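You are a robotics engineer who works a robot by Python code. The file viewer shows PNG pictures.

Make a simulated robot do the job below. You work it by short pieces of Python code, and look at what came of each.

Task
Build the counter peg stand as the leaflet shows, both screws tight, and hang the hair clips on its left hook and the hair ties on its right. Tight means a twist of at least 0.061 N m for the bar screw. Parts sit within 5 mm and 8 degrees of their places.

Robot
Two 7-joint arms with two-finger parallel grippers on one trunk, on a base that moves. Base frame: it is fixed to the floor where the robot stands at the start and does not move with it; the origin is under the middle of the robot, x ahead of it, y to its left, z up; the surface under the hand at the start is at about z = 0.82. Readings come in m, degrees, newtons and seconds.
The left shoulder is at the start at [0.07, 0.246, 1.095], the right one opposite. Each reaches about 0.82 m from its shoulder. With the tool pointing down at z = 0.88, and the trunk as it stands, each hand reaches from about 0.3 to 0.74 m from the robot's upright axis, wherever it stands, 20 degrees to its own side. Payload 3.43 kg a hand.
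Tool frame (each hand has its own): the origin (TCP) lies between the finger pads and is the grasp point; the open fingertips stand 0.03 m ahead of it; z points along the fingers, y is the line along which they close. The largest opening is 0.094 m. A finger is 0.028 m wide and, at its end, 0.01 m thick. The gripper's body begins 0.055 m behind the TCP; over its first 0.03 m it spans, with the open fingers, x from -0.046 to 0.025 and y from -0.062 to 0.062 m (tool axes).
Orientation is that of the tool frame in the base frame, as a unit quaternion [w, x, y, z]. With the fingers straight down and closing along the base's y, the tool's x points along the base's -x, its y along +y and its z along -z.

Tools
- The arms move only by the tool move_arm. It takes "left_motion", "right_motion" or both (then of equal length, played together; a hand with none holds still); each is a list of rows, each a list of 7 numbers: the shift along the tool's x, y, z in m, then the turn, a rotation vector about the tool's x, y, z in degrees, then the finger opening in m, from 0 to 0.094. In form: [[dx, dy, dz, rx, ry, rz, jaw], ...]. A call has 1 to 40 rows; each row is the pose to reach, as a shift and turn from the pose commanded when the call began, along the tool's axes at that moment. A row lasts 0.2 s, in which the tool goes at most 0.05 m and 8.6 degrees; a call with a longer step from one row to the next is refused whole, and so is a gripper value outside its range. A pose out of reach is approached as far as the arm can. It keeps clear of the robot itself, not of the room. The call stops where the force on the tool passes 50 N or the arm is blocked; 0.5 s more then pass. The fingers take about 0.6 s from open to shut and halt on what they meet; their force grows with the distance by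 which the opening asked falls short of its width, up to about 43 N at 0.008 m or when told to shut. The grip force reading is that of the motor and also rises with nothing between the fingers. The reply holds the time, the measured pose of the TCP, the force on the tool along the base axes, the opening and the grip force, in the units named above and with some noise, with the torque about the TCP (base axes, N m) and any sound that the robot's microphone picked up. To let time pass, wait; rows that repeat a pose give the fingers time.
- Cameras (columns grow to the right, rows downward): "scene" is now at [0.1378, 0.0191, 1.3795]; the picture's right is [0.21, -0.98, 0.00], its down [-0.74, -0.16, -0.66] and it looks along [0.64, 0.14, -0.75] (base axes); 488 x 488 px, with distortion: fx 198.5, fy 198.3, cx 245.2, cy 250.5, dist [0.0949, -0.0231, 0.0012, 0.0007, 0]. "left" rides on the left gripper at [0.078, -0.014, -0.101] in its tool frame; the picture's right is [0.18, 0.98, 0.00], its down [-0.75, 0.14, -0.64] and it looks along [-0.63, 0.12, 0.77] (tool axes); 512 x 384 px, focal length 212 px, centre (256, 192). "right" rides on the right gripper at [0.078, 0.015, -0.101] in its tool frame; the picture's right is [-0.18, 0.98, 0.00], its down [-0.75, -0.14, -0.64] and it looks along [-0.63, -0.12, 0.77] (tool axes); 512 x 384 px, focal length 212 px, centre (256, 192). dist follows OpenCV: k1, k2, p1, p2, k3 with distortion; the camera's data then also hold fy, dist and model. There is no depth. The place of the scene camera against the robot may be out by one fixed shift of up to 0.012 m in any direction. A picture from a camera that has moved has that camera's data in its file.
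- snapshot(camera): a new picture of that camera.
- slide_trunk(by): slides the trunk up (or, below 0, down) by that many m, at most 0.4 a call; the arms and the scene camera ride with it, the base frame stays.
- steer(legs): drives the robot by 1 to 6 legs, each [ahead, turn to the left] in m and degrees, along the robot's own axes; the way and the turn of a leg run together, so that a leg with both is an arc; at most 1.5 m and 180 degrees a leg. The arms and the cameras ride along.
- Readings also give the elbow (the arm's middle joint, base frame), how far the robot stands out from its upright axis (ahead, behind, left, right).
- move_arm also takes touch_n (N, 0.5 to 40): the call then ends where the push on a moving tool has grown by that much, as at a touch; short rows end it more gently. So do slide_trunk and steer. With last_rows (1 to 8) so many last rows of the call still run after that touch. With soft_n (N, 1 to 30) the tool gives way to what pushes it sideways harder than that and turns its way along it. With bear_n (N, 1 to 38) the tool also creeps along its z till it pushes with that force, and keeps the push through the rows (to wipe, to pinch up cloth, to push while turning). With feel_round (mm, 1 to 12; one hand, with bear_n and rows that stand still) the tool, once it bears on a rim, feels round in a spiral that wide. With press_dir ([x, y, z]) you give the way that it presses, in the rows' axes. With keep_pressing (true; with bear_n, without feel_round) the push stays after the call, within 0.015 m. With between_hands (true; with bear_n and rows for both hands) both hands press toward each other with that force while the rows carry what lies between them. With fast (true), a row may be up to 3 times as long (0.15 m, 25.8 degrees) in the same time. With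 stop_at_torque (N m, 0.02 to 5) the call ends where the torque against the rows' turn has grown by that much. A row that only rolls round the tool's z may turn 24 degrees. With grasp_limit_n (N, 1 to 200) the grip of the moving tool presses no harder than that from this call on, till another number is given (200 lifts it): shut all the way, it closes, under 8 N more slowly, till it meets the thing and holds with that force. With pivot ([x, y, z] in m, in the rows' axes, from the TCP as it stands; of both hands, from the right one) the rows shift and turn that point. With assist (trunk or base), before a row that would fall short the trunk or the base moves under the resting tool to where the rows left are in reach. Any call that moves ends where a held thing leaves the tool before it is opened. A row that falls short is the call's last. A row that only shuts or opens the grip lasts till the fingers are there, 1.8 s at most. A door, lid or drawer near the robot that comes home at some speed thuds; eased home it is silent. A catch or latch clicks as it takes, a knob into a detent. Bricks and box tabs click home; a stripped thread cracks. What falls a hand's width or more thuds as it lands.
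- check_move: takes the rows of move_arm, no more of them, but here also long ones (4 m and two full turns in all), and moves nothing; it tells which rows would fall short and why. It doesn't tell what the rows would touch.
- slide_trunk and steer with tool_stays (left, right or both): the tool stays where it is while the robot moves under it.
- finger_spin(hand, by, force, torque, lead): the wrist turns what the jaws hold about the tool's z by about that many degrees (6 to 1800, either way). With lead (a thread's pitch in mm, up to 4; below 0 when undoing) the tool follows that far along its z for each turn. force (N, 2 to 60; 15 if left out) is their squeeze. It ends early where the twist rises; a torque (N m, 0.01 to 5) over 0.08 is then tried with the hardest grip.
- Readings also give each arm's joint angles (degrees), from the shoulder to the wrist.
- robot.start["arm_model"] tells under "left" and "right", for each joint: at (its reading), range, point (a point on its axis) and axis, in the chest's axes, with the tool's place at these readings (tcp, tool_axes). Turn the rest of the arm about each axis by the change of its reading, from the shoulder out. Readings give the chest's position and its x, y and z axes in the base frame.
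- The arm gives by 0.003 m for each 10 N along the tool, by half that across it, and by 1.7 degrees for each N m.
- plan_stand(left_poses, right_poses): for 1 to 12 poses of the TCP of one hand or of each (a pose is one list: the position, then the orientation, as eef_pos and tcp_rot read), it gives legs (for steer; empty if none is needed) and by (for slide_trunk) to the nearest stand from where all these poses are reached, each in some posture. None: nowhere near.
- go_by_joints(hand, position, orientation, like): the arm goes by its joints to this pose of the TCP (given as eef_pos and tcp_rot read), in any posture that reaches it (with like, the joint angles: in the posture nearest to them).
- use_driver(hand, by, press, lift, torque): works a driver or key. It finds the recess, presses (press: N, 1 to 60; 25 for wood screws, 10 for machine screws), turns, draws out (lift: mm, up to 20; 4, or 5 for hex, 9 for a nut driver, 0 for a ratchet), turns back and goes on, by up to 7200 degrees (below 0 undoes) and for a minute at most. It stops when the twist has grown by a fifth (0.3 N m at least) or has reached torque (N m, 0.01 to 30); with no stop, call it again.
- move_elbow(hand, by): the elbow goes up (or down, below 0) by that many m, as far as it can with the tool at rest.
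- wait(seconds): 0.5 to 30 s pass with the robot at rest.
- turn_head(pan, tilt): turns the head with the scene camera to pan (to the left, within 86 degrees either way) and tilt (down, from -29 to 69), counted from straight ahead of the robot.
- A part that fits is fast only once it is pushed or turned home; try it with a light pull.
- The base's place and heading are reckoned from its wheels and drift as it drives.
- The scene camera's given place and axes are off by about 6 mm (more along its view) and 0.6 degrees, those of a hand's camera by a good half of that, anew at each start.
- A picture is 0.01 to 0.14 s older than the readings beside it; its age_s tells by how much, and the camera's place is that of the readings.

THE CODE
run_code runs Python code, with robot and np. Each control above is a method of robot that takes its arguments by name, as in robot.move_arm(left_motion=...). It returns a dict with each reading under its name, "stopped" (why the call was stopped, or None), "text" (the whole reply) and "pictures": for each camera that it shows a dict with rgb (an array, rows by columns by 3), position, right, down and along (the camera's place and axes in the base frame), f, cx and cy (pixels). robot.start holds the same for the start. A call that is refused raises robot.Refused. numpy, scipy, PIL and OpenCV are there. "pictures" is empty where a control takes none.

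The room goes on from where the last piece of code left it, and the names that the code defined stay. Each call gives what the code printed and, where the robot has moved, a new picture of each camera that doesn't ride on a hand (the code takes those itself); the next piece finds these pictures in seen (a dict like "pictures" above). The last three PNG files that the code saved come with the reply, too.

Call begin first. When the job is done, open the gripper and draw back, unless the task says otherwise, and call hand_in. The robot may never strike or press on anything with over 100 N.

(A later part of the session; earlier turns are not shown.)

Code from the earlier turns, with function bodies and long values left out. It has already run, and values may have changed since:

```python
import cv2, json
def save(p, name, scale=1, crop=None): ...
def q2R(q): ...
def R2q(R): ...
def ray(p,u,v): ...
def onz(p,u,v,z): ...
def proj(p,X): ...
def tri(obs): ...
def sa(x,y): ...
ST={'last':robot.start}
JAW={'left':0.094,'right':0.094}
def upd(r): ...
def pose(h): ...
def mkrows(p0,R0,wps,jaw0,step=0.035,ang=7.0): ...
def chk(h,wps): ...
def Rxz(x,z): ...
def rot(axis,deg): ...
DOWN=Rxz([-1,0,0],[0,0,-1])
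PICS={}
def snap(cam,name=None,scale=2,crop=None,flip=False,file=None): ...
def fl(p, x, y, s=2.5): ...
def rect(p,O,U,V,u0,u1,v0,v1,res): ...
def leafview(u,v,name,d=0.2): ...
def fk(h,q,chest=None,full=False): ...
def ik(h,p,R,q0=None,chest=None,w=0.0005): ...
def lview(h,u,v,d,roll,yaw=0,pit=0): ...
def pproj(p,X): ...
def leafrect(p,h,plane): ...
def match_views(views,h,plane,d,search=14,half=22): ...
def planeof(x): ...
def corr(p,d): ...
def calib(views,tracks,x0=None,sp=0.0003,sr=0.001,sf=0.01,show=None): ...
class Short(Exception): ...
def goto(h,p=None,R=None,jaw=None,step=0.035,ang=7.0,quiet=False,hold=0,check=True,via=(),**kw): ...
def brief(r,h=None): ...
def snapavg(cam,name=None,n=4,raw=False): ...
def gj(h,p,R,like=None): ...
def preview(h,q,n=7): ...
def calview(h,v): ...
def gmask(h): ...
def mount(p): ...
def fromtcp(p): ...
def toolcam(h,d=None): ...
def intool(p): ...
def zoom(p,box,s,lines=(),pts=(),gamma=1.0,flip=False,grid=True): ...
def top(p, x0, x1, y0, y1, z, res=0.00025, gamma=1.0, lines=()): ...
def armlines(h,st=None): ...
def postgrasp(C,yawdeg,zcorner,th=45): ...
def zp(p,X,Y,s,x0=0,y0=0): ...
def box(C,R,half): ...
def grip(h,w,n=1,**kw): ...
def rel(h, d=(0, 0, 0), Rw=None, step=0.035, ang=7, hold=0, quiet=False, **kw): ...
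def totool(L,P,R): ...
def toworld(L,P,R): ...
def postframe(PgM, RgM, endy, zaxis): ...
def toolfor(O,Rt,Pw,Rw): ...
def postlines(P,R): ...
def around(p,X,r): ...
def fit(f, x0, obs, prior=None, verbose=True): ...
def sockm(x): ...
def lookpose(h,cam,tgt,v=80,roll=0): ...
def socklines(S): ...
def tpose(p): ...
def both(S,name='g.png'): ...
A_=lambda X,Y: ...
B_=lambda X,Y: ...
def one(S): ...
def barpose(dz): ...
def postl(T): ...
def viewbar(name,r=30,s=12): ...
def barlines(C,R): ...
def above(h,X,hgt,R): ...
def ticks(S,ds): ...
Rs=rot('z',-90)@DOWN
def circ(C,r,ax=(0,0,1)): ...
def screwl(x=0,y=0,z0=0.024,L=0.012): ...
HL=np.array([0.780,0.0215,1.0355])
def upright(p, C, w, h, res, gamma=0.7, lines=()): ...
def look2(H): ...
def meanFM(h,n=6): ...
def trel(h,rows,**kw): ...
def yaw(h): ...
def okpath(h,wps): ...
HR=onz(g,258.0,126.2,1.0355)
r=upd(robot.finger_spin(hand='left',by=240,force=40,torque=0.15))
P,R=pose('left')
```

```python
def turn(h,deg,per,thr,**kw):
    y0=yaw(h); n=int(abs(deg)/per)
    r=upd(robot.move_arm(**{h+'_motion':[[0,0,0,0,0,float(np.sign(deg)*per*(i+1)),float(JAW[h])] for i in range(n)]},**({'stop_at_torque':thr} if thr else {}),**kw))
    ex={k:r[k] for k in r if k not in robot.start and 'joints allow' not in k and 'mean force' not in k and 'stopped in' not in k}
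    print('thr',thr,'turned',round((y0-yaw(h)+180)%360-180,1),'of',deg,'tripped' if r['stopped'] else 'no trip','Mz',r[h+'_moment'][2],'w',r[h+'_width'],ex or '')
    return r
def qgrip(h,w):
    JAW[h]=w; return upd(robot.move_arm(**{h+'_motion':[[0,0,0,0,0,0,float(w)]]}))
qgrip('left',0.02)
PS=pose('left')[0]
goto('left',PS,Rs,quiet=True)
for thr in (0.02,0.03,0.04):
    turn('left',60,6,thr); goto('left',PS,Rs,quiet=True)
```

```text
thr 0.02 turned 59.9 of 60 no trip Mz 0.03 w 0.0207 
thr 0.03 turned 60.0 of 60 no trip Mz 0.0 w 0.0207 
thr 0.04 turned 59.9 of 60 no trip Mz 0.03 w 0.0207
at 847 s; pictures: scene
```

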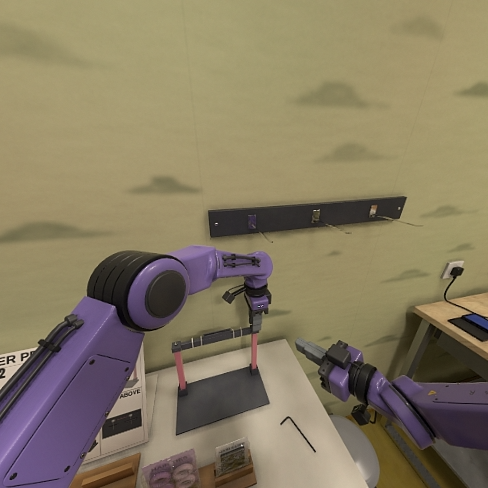

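```python
g=snapavg('left','g1',n=6); save(zoom(intool(g),(242,148,272,178),16,[circ([0,0,0.026],0.0036)],gamma=0.6),'g.png')
def bracket(thrs,per=6,deg=66):
    for thr in thrs:
        qgrip('left',0.0); F,M=meanFM('left',6); print('  start Mz',round(M[2],3),'F',F,'w',ST['last']['left_width'])
        r=turn('left',deg,per,thr)
        qgrip('left',0.016); goto('left',PS,Rs,quiet=True)
        if not r['stopped']: break
bracket([0.07,0.085,0.10,0.12])
```

```text
start Mz -0.028 F [0.2967 0.4117 0.4867] w 0.0059
thr 0.07 turned 5.0 of 66 tripped Mz 0.06 w 0.0059 
  start Mz -0.015 F [0.0033 0.135  0.44  ] w 0.0062
thr 0.085 turned 6.0 of 66 tripped Mz 0.06 w 0.0062 
  start Mz -0.03 F [0.205  0.1917 0.17  ] w 0.0061
thr 0.1 turned 6.6 of 66 tripped Mz 0.09 w 0.0065 
  start Mz 0.012 F [-0.26    0.2867  0.3   ] w 0.0061
thr 0.12 turned 5.7 of 66 tripped Mz 0.0 w 0.0061
at 871 s; pictures: scene, g.png
```

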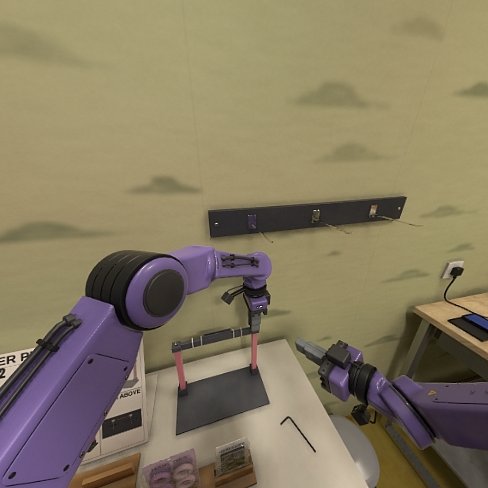

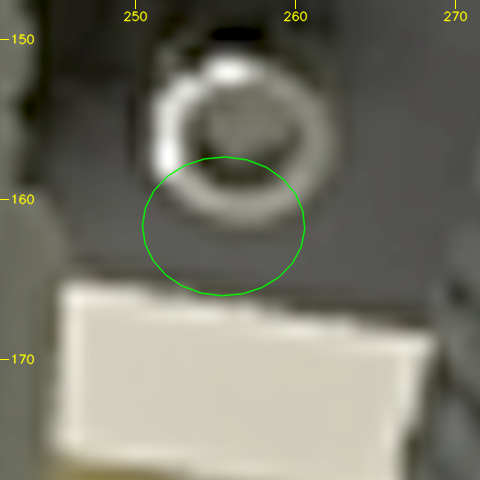

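```python
print(pose('left')[0],PS)
look2(HR)
print(tpose(PICS['g1'])[0])
```

```text
[ 0.7807 -0.2192  1.0673] [ 0.7796 -0.2201  1.068 ]
[ 0.778  -0.218   1.0674]
at 871 s; pictures: g.png
```

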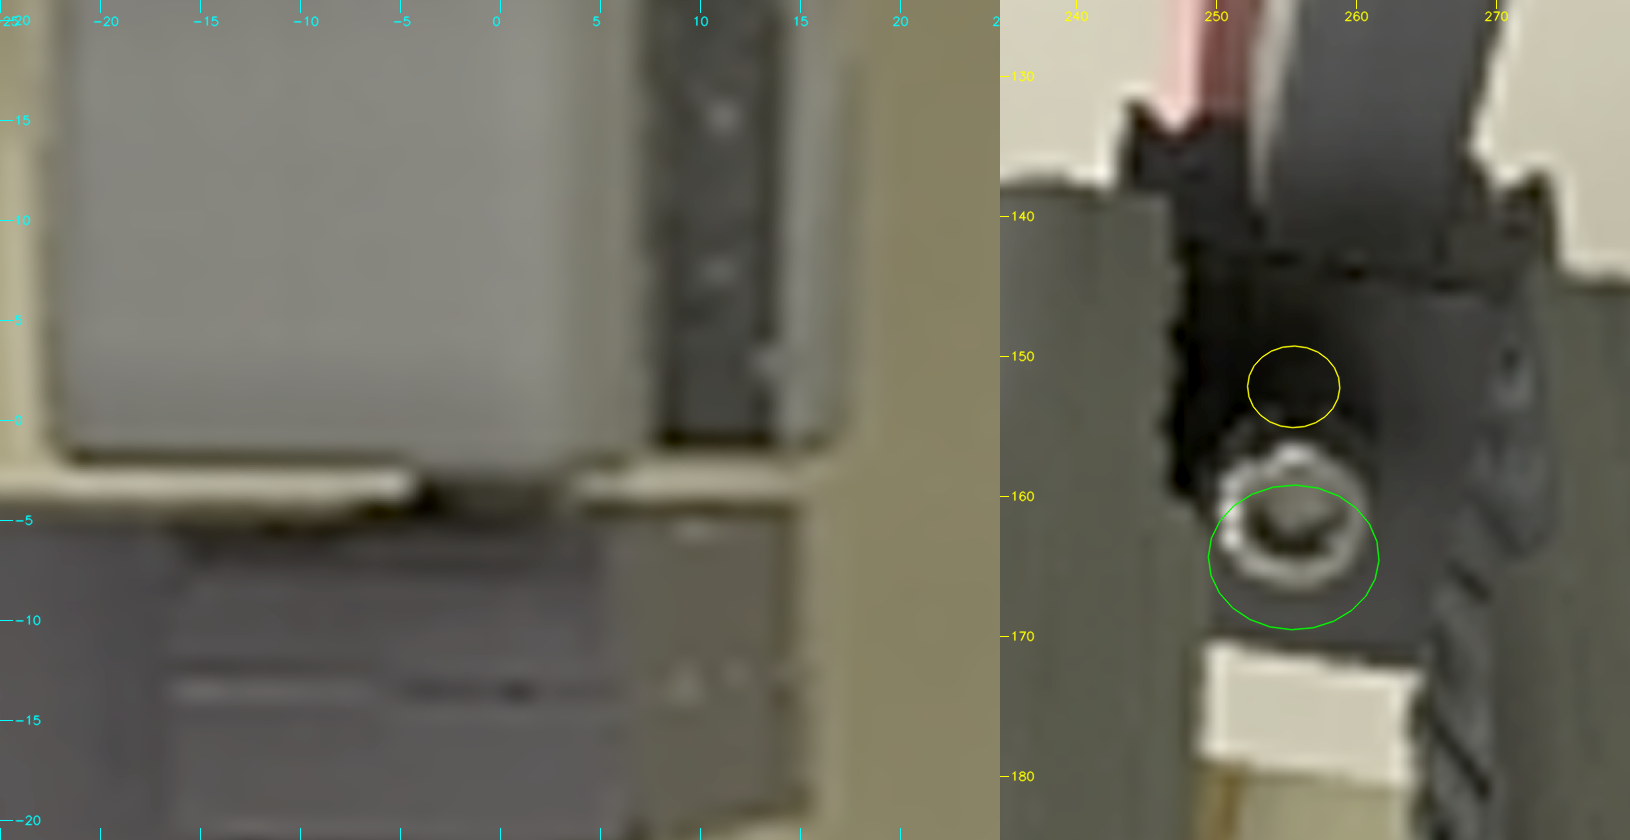

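```python
qgrip('left',0.0); F,M=meanFM('left',8); print('start',F,M)
r=turn('left',66,6,0.11)
qgrip('left',0.02)
rel('left',[0,0,0.014],step=0.004,quiet=True)
goto('left',[0.745,-0.20,1.083],Rs,step=0.015,quiet=True)
goto('left',[0.70,-0.08,1.085],Rs,step=0.02)
o=snapavg('right','o1',n=8)
save(np.hstack([upright(o,H+[0,0,0.0],0.03,0.025,0.00008) for H in(HL,HR)]),'g.png')
```

```text
start [-0.0225 -0.      0.455 ] [ 0.01   -0.0213 -0.0125]
thr 0.11 turned 7.1 of 66 tripped Mz -0.03 w 0.0058 
left t 881.7 pos [ 0.7007 -0.0814  1.0851] x [ 0.001  1.    -0.001] z [-0.001 -0.001 -1.   ] F [0.2, 0.0, -0.3] M [0.01, 0.0, 0.0] w 0.0201 g 0.1 J [157.8, 6.7, 5.5, 109.8, 4.4, -57.2, -29.8] elb [0.5031, 0.1094, 1.4699]
at 882 s; pictures: scene, g.png
```

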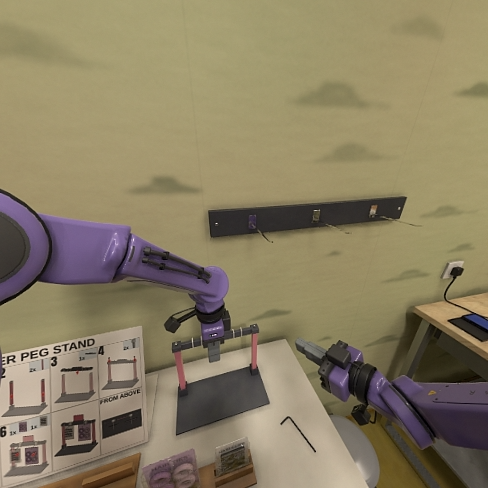

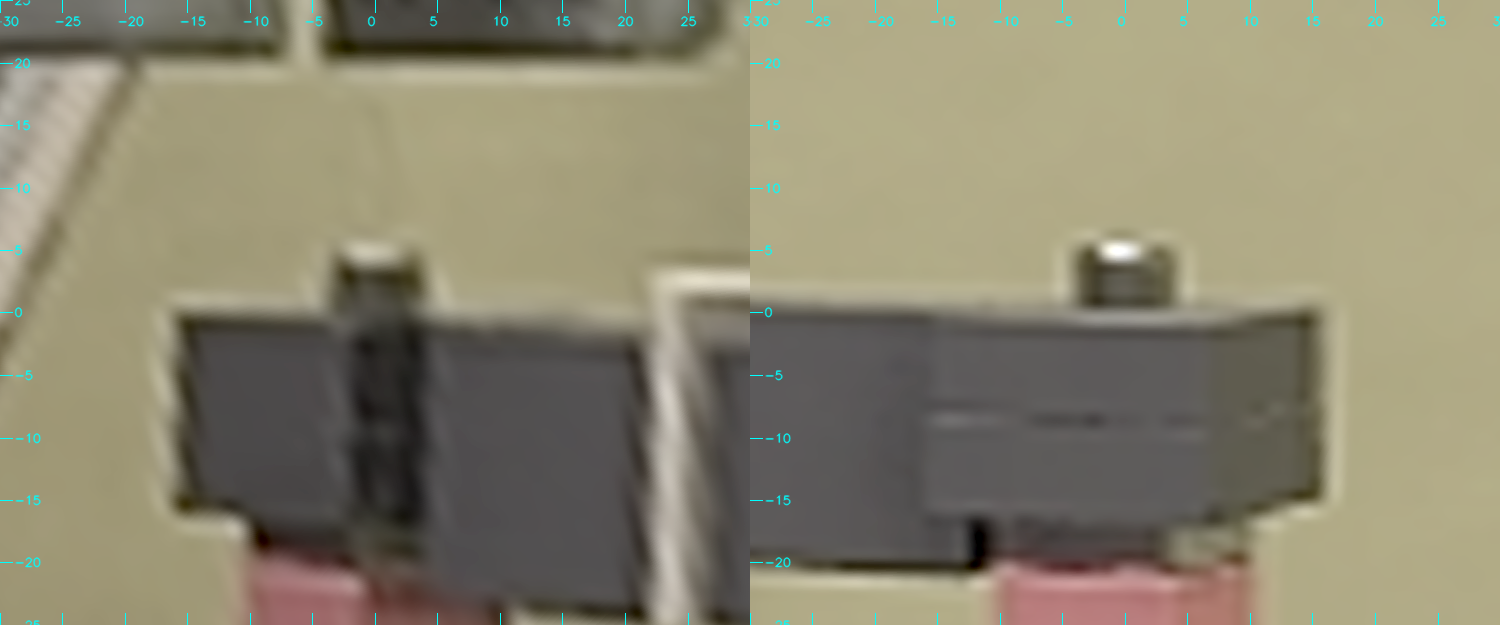

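```python
P,R=pose('right')
goto('right',[0.50,-0.42,1.14],R)
goto('left',[0.68,-0.03,1.10],rot('z',-125)@DOWN,quiet=True)
r=upd(robot.steer(legs=[[0,35]])); print(r['robot x, y, heading'],r['stopped'],r['chest position']); brief(r)
r=upd(robot.turn_head(pan=15,tilt=55))
goto('left',[0.56,0.34,0.93],DOWN,jaw=0.094,via=[(np.array([0.58,0.30,1.03]),rot('z',-45)@DOWN)],hold=2); snapavg('left','hk1',n=6)
goto('left',[0.60,0.46,0.93],DOWN,hold=2); snapavg('left','hk2',n=6)
save(np.vstack([top(PICS['hk1'],0.47,0.53,0.27,0.39,0.855,res=0.0001,gamma=0.8),top(PICS['hk2'],0.55,0.61,0.41,0.53,0.855,res=0.0001,gamma=0.8)]),'top.png')
```

```text
right t 883.3 pos [ 0.4999 -0.4186  1.1394] x [-0.121 -0.249 -0.961] z [ 0.885  0.412 -0.218] F [-0.3, 0.0, -0.5] M [0.01, 0.03, 0.02] w 0.0 g 32.7 J [154.5, 23.0, -3.5, 122.6, 106.6, -64.1, -144.6] elb [0.1396, -0.4172, 1.4451]
[0.1803, 0.0014, 0.2] None [0.1769, 0.0003, 1.2173]
left t 887.3 pos [0.6046 0.2688 1.1013] x [-0.014  1.     0.004] z [ 0.001  0.004 -1.   ] F [1.0, -0.5, 1.2] M [-0.01, 0.02, -0.01] w 0.0201 g 0.1 J [167.2, 19.1, 5.4, 119.7, -9.6, -60.3, -55.4] elb [0.3311, 0.34, 1.4792]
right t 887.3 pos [ 0.6836 -0.1528  1.1403] x [ 0.049 -0.276 -0.96 ] z [ 0.478  0.851 -0.22 ] F [0.1, 0.1, -0.5] M [-0.02, -0.03, 0.03] w 0.0 g 32.1 J [154.6, 23.1, -3.5, 122.6, 106.5, -64.1, -144.5] elb [0.3907, -0.3598, 1.4453]
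left t 891.9 pos [0.5598 0.3405 0.9286] x [-1.     0.002  0.006] z [-0.006 -0.006 -1.   ] F [0.5, 0.1, -0.1] M [0.02, -0.01, 0.03] w 0.094 g 0.0 J [143.8, 9.2, -13.3, 125.0, 8.0, -20.8, -14.0] elb [0.4376, 0.3032, 1.4291]
   left_mean force : [0.14, 0.86, -0.86]
   right_mean force : [-0.54, -0.08, -0.28]
left t 893.8 pos [0.5996 0.4598 0.932 ] x [-1.     0.002 -0.002] z [ 0.002  0.004 -1.   ] F [1.2, 0.8, 0.1] M [-0.01, 0.0, 0.02] w 0.094 g 0.0 J [139.9, 22.3, -22.1, 106.3, 5.2, -33.1, -20.0] elb [0.4317, 0.3684, 1.3981]
   left_mean force : [0.17, 0.5, -0.1]
   right_mean force : [-0.03, 0.07, 0.2]
Traceback (most recent call last):
  File "code116", line 9, in <module>
    save(np.vstack([top(PICS['hk1'],0.47,0.53,0.27,0.39,0.855,res=0.0001,gamma=0.8),top(PICS['hk2'],0.55,0.61,0.41,0.53,0.855,res=0.0001,gamma=0.8)]),'top.png')
         ~~~~~~~~~^^^^^^^^^^^^^^^^^^^^^^^^^^^^^^^^^^^^^^^^^^^^^^^^^^^^^^^^^^^^^^^^^^^^^^^^^^^^^^^^^^^^^^^^^^^^^^^^^^^^^^^^^^^^^^^^^^^^^^^^^^^^^^^^^^^
ValueError: all the input array dimensions except for the concatenation axis must match exactly, but along dimension 1, the array at index 0 has size 1200 and the array at index 1 has size 1201
at 894 s; pictures: scene
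```

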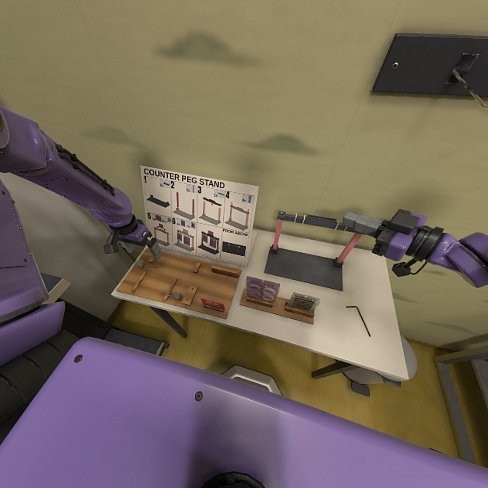

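```python
def vst(ims): w=min(i.shape[1] for i in ims); return np.vstack([i[:,:w] for i in ims])
def hst(ims): w=min(i.shape[0] for i in ims); return np.hstack([i[:w] for i in ims])
save(vst([top(PICS['hk1'],0.47,0.53,0.27,0.39,0.855,res=0.0001,gamma=0.8),top(PICS['hk2'],0.55,0.61,0.41,0.53,0.855,res=0.0001,gamma=0.8)]),'top.png')
Pl,Rl_=lookpose('left',np.array([0.44,0.46,0.93]),[0.578,0.48,0.84],v=60); print(Pl,Rl_[:,2])
print(okpath('left',[(Pl,Rl_)]))
```

```text
[0.5667 0.4902 0.9225] [ 0.7513  0.0801 -0.655 ]
every row is in reach
at 894 s; pictures: scene, top.png
```

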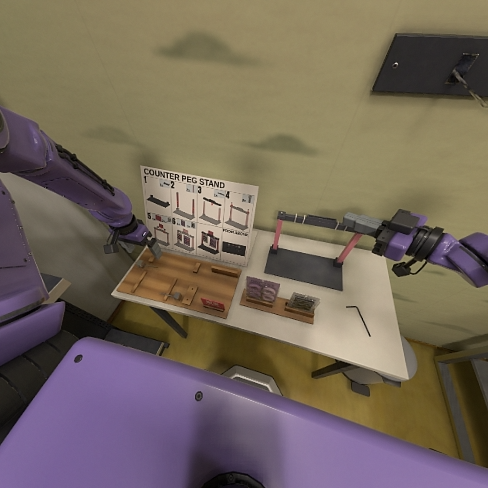

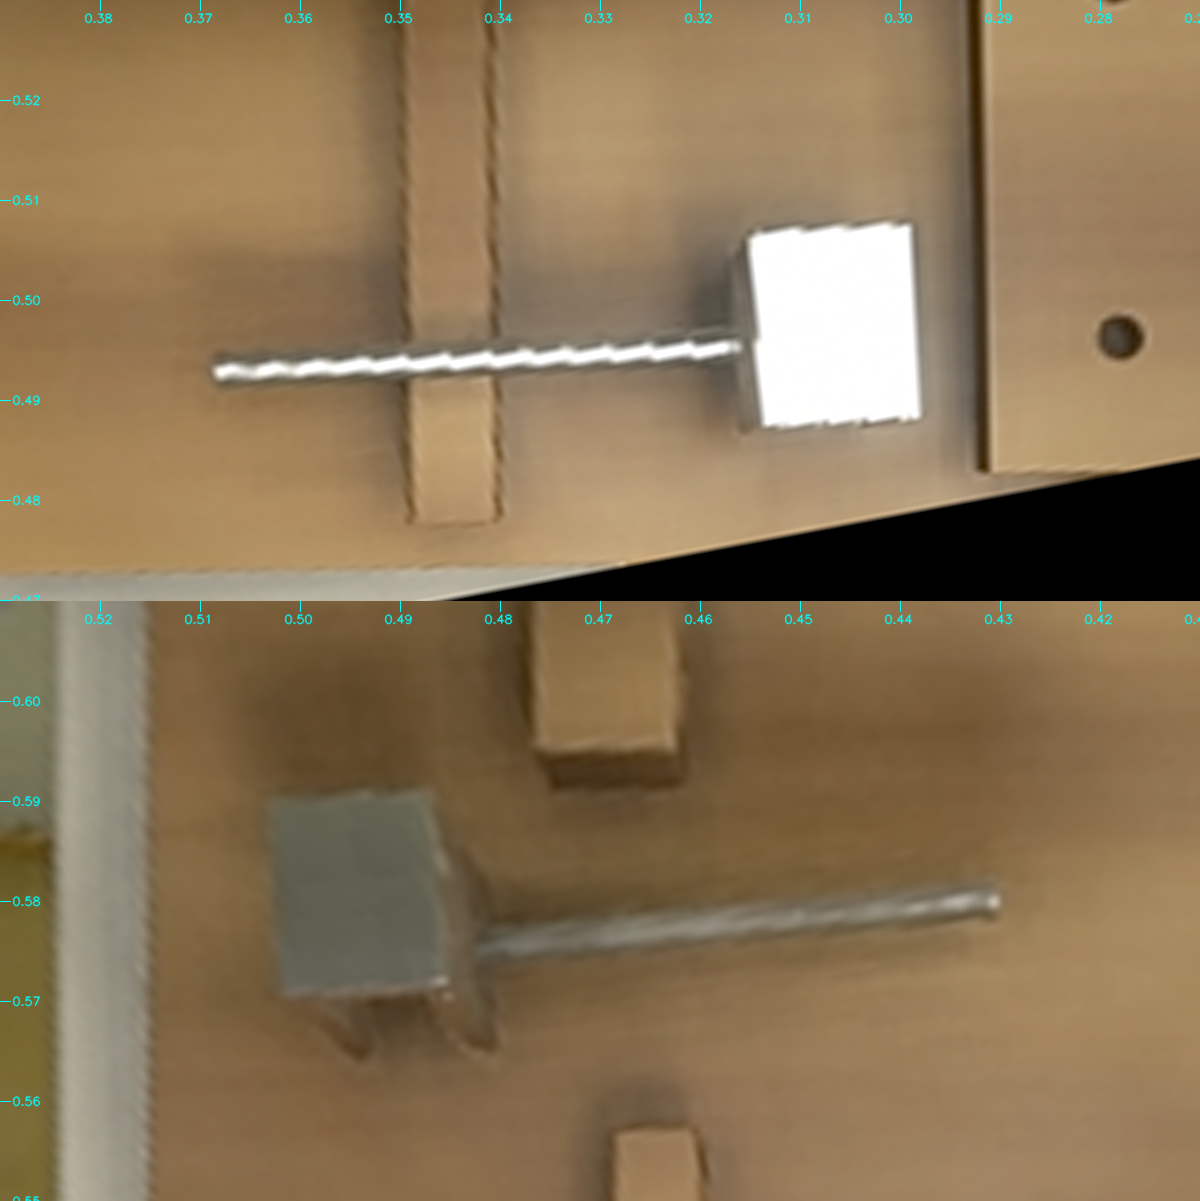

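```python
Pl,Rl_=lookpose('left',np.array([0.45,0.43,0.92]),[0.578,0.46,0.84],v=60); print(Pl,Rl_[:,2])
goto('left',Pl,Rl_,hold=2); c=snapavg('left','hk3',n=6)
im=rect(c,[0.578-0.010,0.46,0.84],[0,-1,0],[0,0,1],-0.06,0.05,-0.025,0.035,0.0001)
im2=rect(c,[0.582,0.46,0.84],[0.05,-1,0],[0,0,1],-0.06,0.05,-0.025,0.035,0.0001)
def gridit(im,u0,v1,res,st=0.01):
    im=np.ascontiguousarray(im); H,W=im.shape[:2]
    for k in np.arange(np.ceil(u0/st),(u0+W*res)/st):
        a=int(round((k*st-u0)/res)); cv2.line(im,(a,0),(a,12),(0,255,255),1); cv2.putText(im,'%d'%round(k*st*1e3),(a-8,25),0,0.4,(0,255,255),1,cv2.LINE_AA)
    for k in np.arange(np.ceil((v1-H*res)/st),v1/st):
        a=int(round((v1-k*st)/res)); cv2.line(im,(0,a),(12,a),(0,255,255),1); cv2.putText(im,'%d'%round(k*st*1e3),(14,a+4),0,0.4,(0,255,255),1,cv2.LINE_AA)
    return im
save(vst([gridit(im,-0.06,0.035,0.0001),gridit(im2,-0.06,0.035,0.0001)]),'g.png')
```

```text
[0.5737 0.4711 0.9159] [ 0.7583  0.1484 -0.6348]
left t 895.9 pos [0.5726 0.4701 0.9155] x [-0.615 -0.143 -0.776] z [ 0.761  0.152 -0.631] F [-0.8, 0.0, -0.1] M [0.03, -0.03, -0.01] w 0.094 g 0.0 J [162.3, 57.4, -41.2, 129.4, -41.4, 45.0, -41.0] elb [0.3062, 0.5035, 1.3418]
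   left_mean force : [0.59, 0.06, 0.56]
   right_mean force : [0.3, 0.25, 0.13]
at 896 s; pictures: scene, g.png
```

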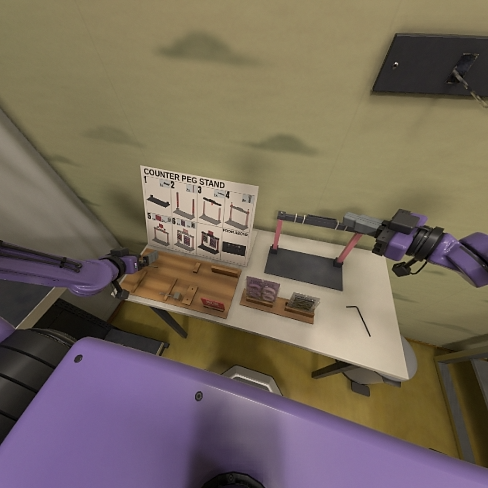

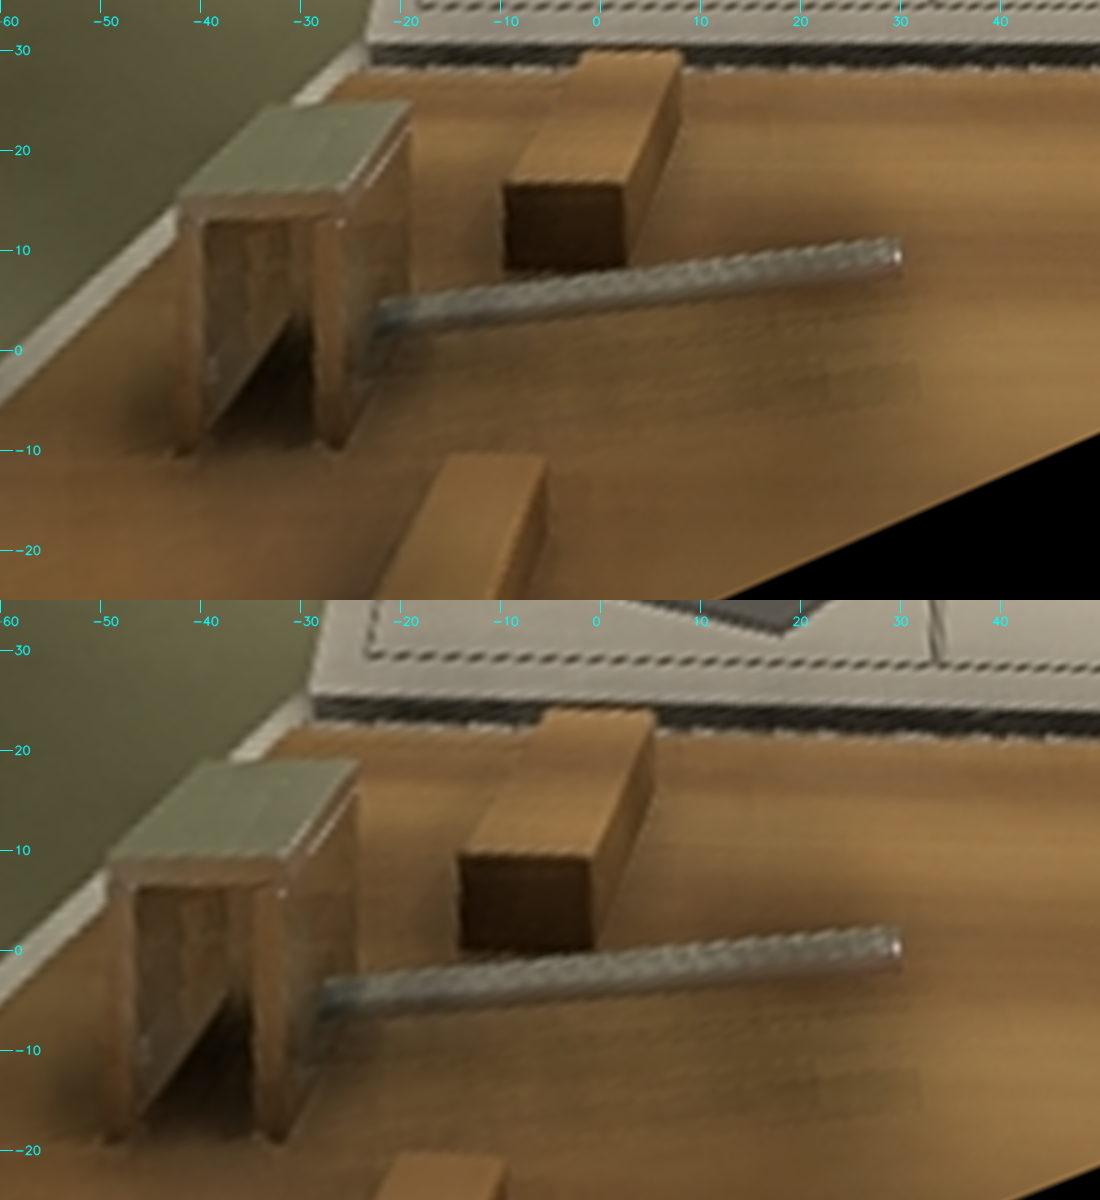

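```python
Rh=rot('z',4)@DOWN; HB=np.array([0.5813,0.495,0.8534])
goto('left',HB+[0,0,0.04],Rh,jaw=0.028,via=[(np.array([0.59,0.47,0.94]),rot('y',-20)@DOWN)],hold=2)
def saddle(C,R):
    # C: middle of the top face; R columns: along the bar, across it, up
    C=np.array(C,float); return box(C-R[:,2]*0.0135,R,np.array([0.010,0.008,0.0135]))
g=snapavg('left','g1',n=6); P,R=tpose(g)
save(zoom(intool(g),(225,115,295,185),12,saddle([0,0,P[2]-0.8534],np.diag([-1.,1,-1])),gamma=0.8),'g.png'); print(P)
```

```text
left t 898.2 pos [0.5823 0.4951 0.8919] x [-0.997 -0.072 -0.   ] z [ 0.  0. -1.] F [0.1, -0.1, 0.3] M [-0.02, 0.03, -0.02] w 0.0277 g 0.0 J [137.9, 35.7, -20.2, 102.2, -14.3, -31.6, -7.3] elb [0.4196, 0.4265, 1.3659]
   left_mean force : [-0.08, 0.21, -0.81]
   right_mean force : [0.04, 0.07, 0.05]
[0.5815 0.4962 0.8946]
at 898 s; pictures: scene, g.png
```

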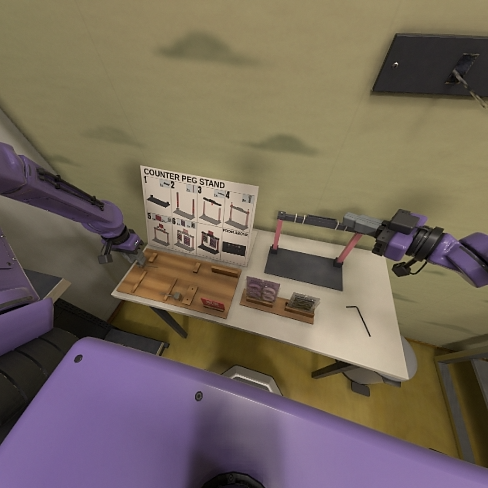

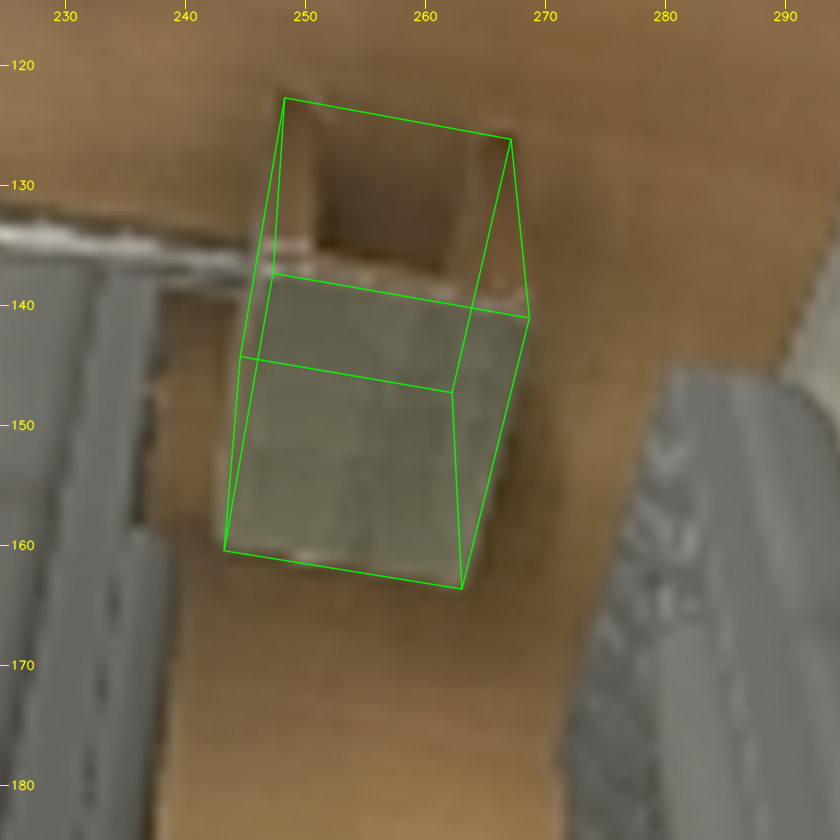

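```python
rel('left',[0,0,-0.0222],step=0.005,touch_n=3,hold=1)
grip('left',0.0,2); r=upd(robot.wait(seconds=0.5)); print(r['left_width'])
g3=snapavg('left','g3',n=4)
rel('left',[0,0,0.03],step=0.005,quiet=True)
rel('left',[0,-0.03,0.08],hold=1)
g4=snapavg('left','g4',n=4)
SAD=saddle([0,0,0.019],np.diag([-1.,1,-1]))
save(np.hstack([zoom(intool(g),(185,115,290,185),7,SAD,gamma=0.8) for g in(g3,g4)]),'g.png')
```

```text
left t 899.7 pos [0.5826 0.4961 0.8716] x [-0.997 -0.072 -0.   ] z [ 0.  0. -1.] F [-0.3, 0.2, -0.3] M [-0.01, -0.01, -0.01] w 0.0277 g 0.0 J [133.5, 36.7, -18.3, 100.3, -14.9, -29.3, -7.9] elb [0.4304, 0.4279, 1.3532]
left t 900.4 pos [0.5827 0.4962 0.8714] x [-0.997 -0.072 -0.002] z [ 0.002  0.    -1.   ] F [0.0, -0.2, 0.1] M [-0.01, -0.02, 0.05] w 0.016 g 43.4 J [133.4, 36.8, -18.3, 100.2, -14.9, -29.3, -7.9] elb [0.4304, 0.4279, 1.3532]
   left_mean force : [0.15, 0.14, 0.23]
   right_mean force : [-0.31, -0.01, 0.21]
0.016
left t 904.3 pos [0.5836 0.4646 0.9803] x [-0.997 -0.072 -0.002] z [ 0.002  0.    -1.   ] F [0.0, 1.1, -0.6] M [-0.01, -0.01, 0.02] w 0.016 g 42.7 J [153.3, 27.1, -23.7, 110.9, -9.2, -40.4, -3.3] elb [0.3831, 0.3919, 1.4312]
at 904 s; pictures: scene, g.png
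```

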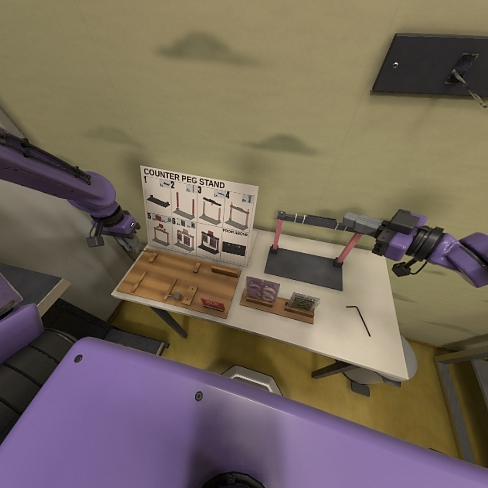

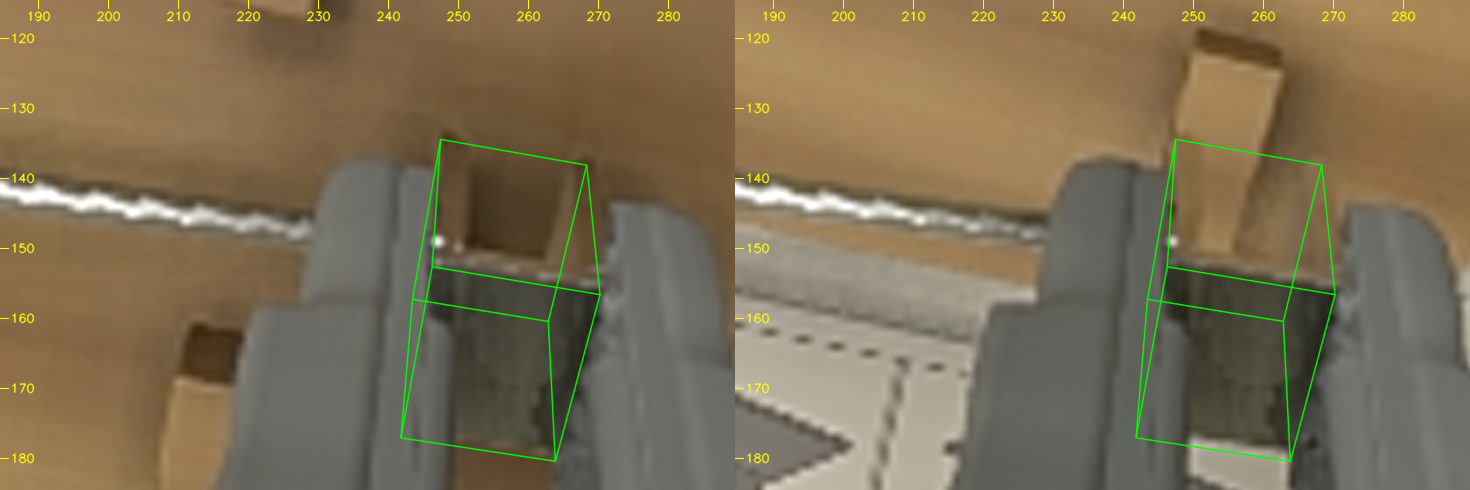

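```python
goto('left',[0.60,0.27,1.11],Rs,step=0.025)
r=upd(robot.steer(legs=[[0,-30]])); print(r['robot x, y, heading'],r['stopped'],r['chest position']); brief(r)
r=upd(robot.turn_head(pan=20,tilt=40))
Rk=rot('z',0.2)@Rs
KR=np.array([0.780,-0.162,1.0355])
goto('left',KR+[0,0,0.056],Rk,via=[(np.array([0.74,-0.10,1.11]),Rk),(KR+[0,0.01,0.068],Rk)],step=0.02,hold=2)
Pr,Rr=lookpose('right',np.array([0.54,-0.20,1.07]),KR+[0,0,0.01],v=60)
for roll in (0,-15,-30): 
    Pr,Rr=lookpose('right',np.array([0.54,-0.20,1.07]),KR+[0,0,0.01],v=60,roll=roll); print(roll,okpath('right',[(Pr,Rr)]))
g=snapavg('left','g1',n=6)
def barbody(K): return [(l,(255,255,0)) for l in box(K-[0,0,0.01],np.eye(3),np.array([0.005,0.05,0.01]))[1:2]+box(K+[0,0.0126,-0.0085],np.eye(3),np.array([0.009,0.0015,0.0115]))[1:2]]
save(zoom(g,(225,85,295,165),11,barbody(KR),gamma=0.7),'g.png')
```

```text
left t 907.7 pos [0.5994 0.2711 1.111 ] x [0.    1.    0.003] z [-0.003  0.003 -1.   ] F [0.1, -0.1, 0.5] M [0.0, 0.0, -0.01] w 0.016 g 42.9 J [168.0, 30.0, 10.2, 120.2, -18.7, -68.5, -44.7] elb [0.3249, 0.3858, 1.4586]
[0.1746, 0.0005, -30.6] None [0.1769, 0.0001, 1.2155]
left t 909.8 pos [0.6775 0.0181 1.1112] x [0.512 0.859 0.   ] z [-0.004  0.002 -1.   ] F [0.5, -0.4, -0.4] M [0.0, 0.0, 0.04] w 0.016 g 42.9 J [168.0, 29.9, 10.2, 120.2, -18.6, -68.6, -44.8] elb [0.5022, 0.2551, 1.4588]
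right t 909.8 pos [ 0.5347 -0.3912  1.1398] x [-0.099 -0.258 -0.961] z [ 0.847  0.485 -0.217] F [0.8, 0.3, -0.4] M [0.0, -0.03, -0.01] w 0.0 g 32.4 J [154.7, 23.1, -3.6, 122.6, 106.4, -64.0, -144.4] elb [0.1753, -0.42, 1.4451]
left t 913.8 pos [ 0.7806 -0.1621  1.0912] x [-0.003  1.     0.   ] z [-0.003 -0.    -1.   ] F [-0.3, -0.1, -0.4] M [0.03, 0.0, -0.03] w 0.016 g 43.0 J [133.2, 4.2, 19.4, 70.9, 3.5, -77.8, -19.0] elb [0.5657, 0.0687, 1.3933]
   left_mean force : [0.45, -0.58, -0.96]
   right_mean force : [-0.07, 0.32, -0.04]
0 every row is in reach
-15 every row is in reach
-30 every row is in reach
at 914 s; pictures: scene, g.png
```

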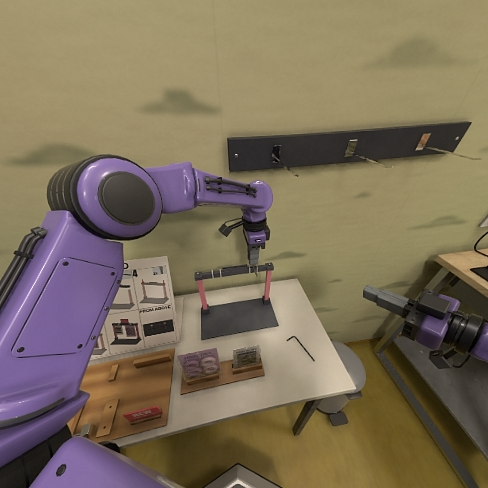

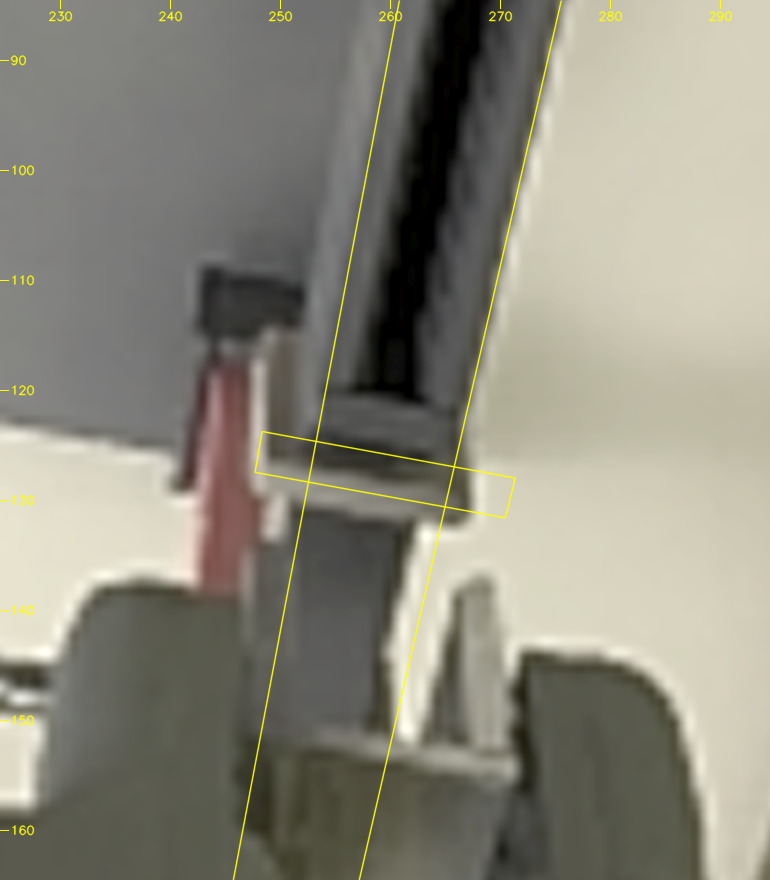

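```python
g=PICS['g1']; P,R=tpose(g); rib=onz(g,257.3,129.5,1.0385); e=onz(g,261.0,140,1.0355); print(rib,e,P)
KR=np.array([(rib[0]+e[0]-0.005)/2,rib[1]-0.0126,1.0355]); d=KR-(P+R@[0,0,0.046]); print(KR,d)
rel('left',[d[0],d[1],-0.003],quiet=True)
Pr,Rr=lookpose('right',np.array([0.54,-0.19,1.06]),KR+[0,0,0.01],v=60,roll=-15)
goto('right',Pr,Rr,hold=2)
def look3(K):
    o=snapavg('right','o1',n=8); g=snapavg('left','g1',n=8)
    save(hst([upright(o,K+[-0.008,0,0.005],0.03,0.028,0.00007),zoom(g,(235,110,285,165),14.6,gamma=0.7)]),'g.png')
look3(KR)
```

```text
[ 0.7786 -0.1511  1.0385] [ 0.7836 -0.1607  1.0355] [ 0.7794 -0.1629  1.0925]
[ 0.7786 -0.1637  1.0355] [-0.0008 -0.0009 -0.011 ]
right t 919.1 pos [ 0.6548 -0.1755  1.1128] x [-0.169 -0.277 -0.946] z [ 0.974  0.103 -0.204] F [0.2, 0.1, -0.2] M [0.01, 0.01, -0.04] w 0.0 g 31.7 J [99.9, 24.2, 70.0, 119.5, -15.5, 65.0, -108.5] elb [0.3024, -0.4676, 1.2559]
   left_mean force : [0.08, -0.03, -0.45]
   right_mean force : [0.72, 0.23, 0.07]
at 919 s; pictures: scene, g.png
```

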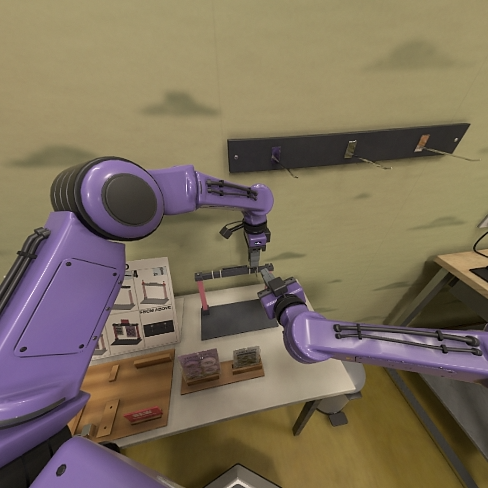

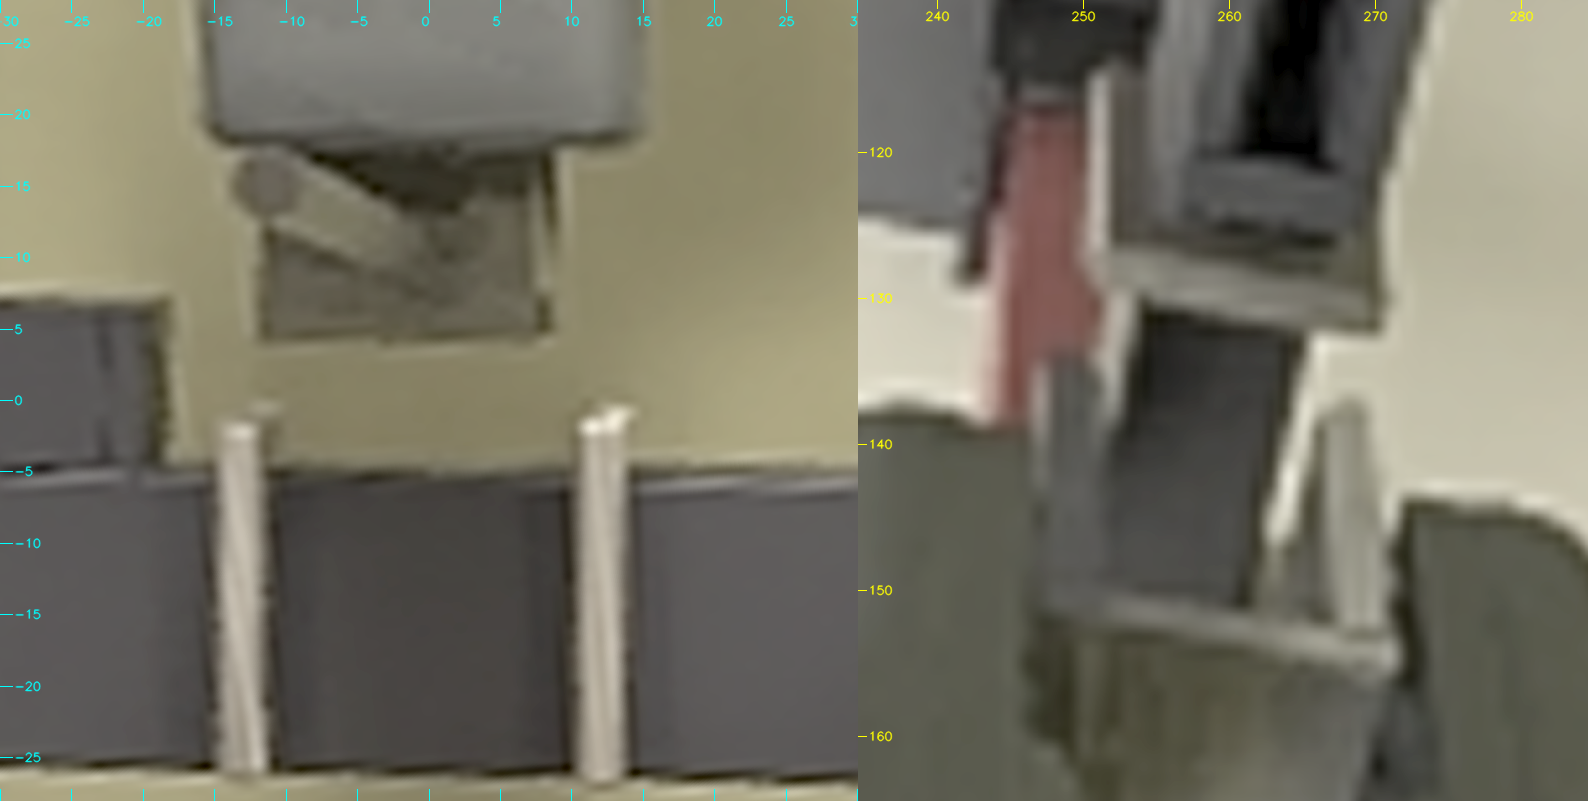

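```python
q=intool(PICS['g1'])
def ontz(q,u,v,z): o,d=ray(q,u,v); return o+d*(z-o[2])/d[2]
a=ontz(q,260.6,129.5,0.0525); b=ontz(q,253.8,132,0.0555); c=ontz(q,265.2,133.5,0.0555); print(a*1e3,b*1e3,c*1e3)
print('legs',ontz(q,251.0,134.5,0.046)*1e3,ontz(q,266.2,137.3,0.046)*1e3)
dy=(a[1]+(b[1]+c[1])/2)/2
rel('left',[dy,-0.0016,-0.007],quiet=True,hold=1)
look3(KR)
```

```text
[12.8147  1.5828 52.5   ] [ 8.5047 -2.9537 55.5   ] [ 8.9474  6.157  55.5   ]
legs [10.4239 -5.3772 46.    ] [10.3363  6.2819 46.    ]
at 920 s; pictures: scene, g.png
```

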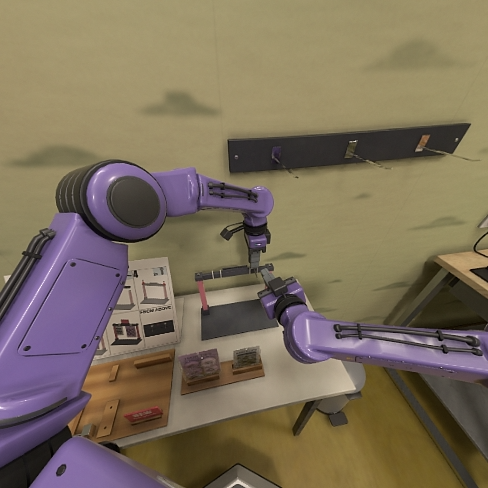

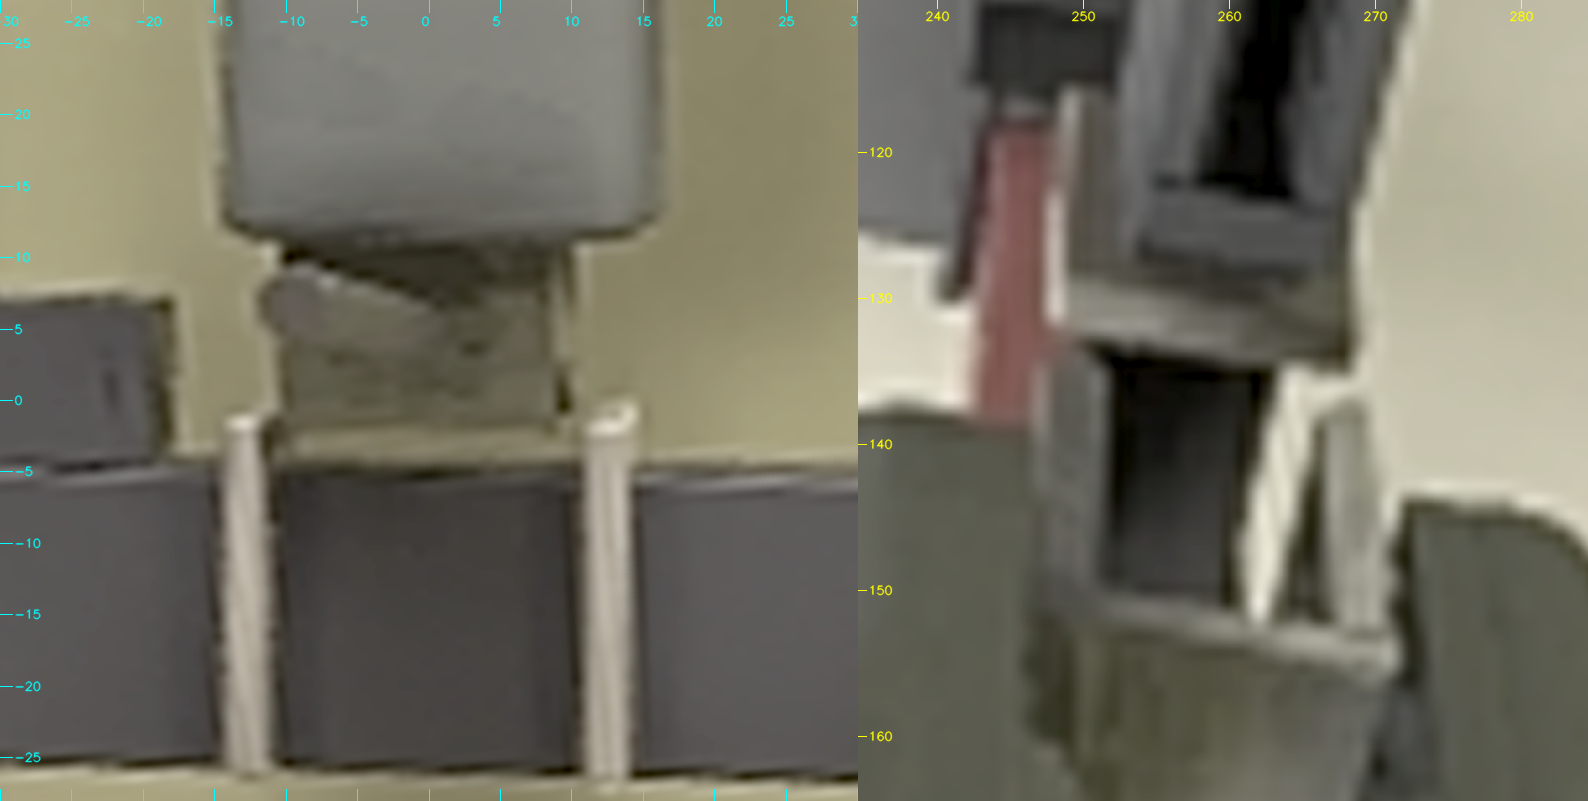

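```python
rel('left',[-0.0005,-0.0002,0],quiet=True)
r=rel('left',[0,0,-0.027],step=0.0015,touch_n=3,hold=2)
look3(KR)
```

```text
left t 922.9 pos [ 0.7802 -0.1657  1.0704] x [-0.003  1.     0.   ] z [-0.003 -0.    -1.   ] F [-0.5, -1.4, 0.8] M [0.01, 0.0, 0.01] w 0.016 g 43.3 J [130.8, 3.6, 19.0, 71.2, 2.1, -74.2, -19.9] elb [0.5697, 0.0644, 1.3887]
STOPPED: stopped in row 11 (left hand): the force on the tool changed by as much as was asked; the commanded pose now lies on the row's line, as far along as the tool got
   stopped in row 11 (left hand) : the force on the tool changed by as much as was asked; the commanded pose now lies on the row's line, as far along as the tool got
at 923 s; pictures: scene, g.png
```

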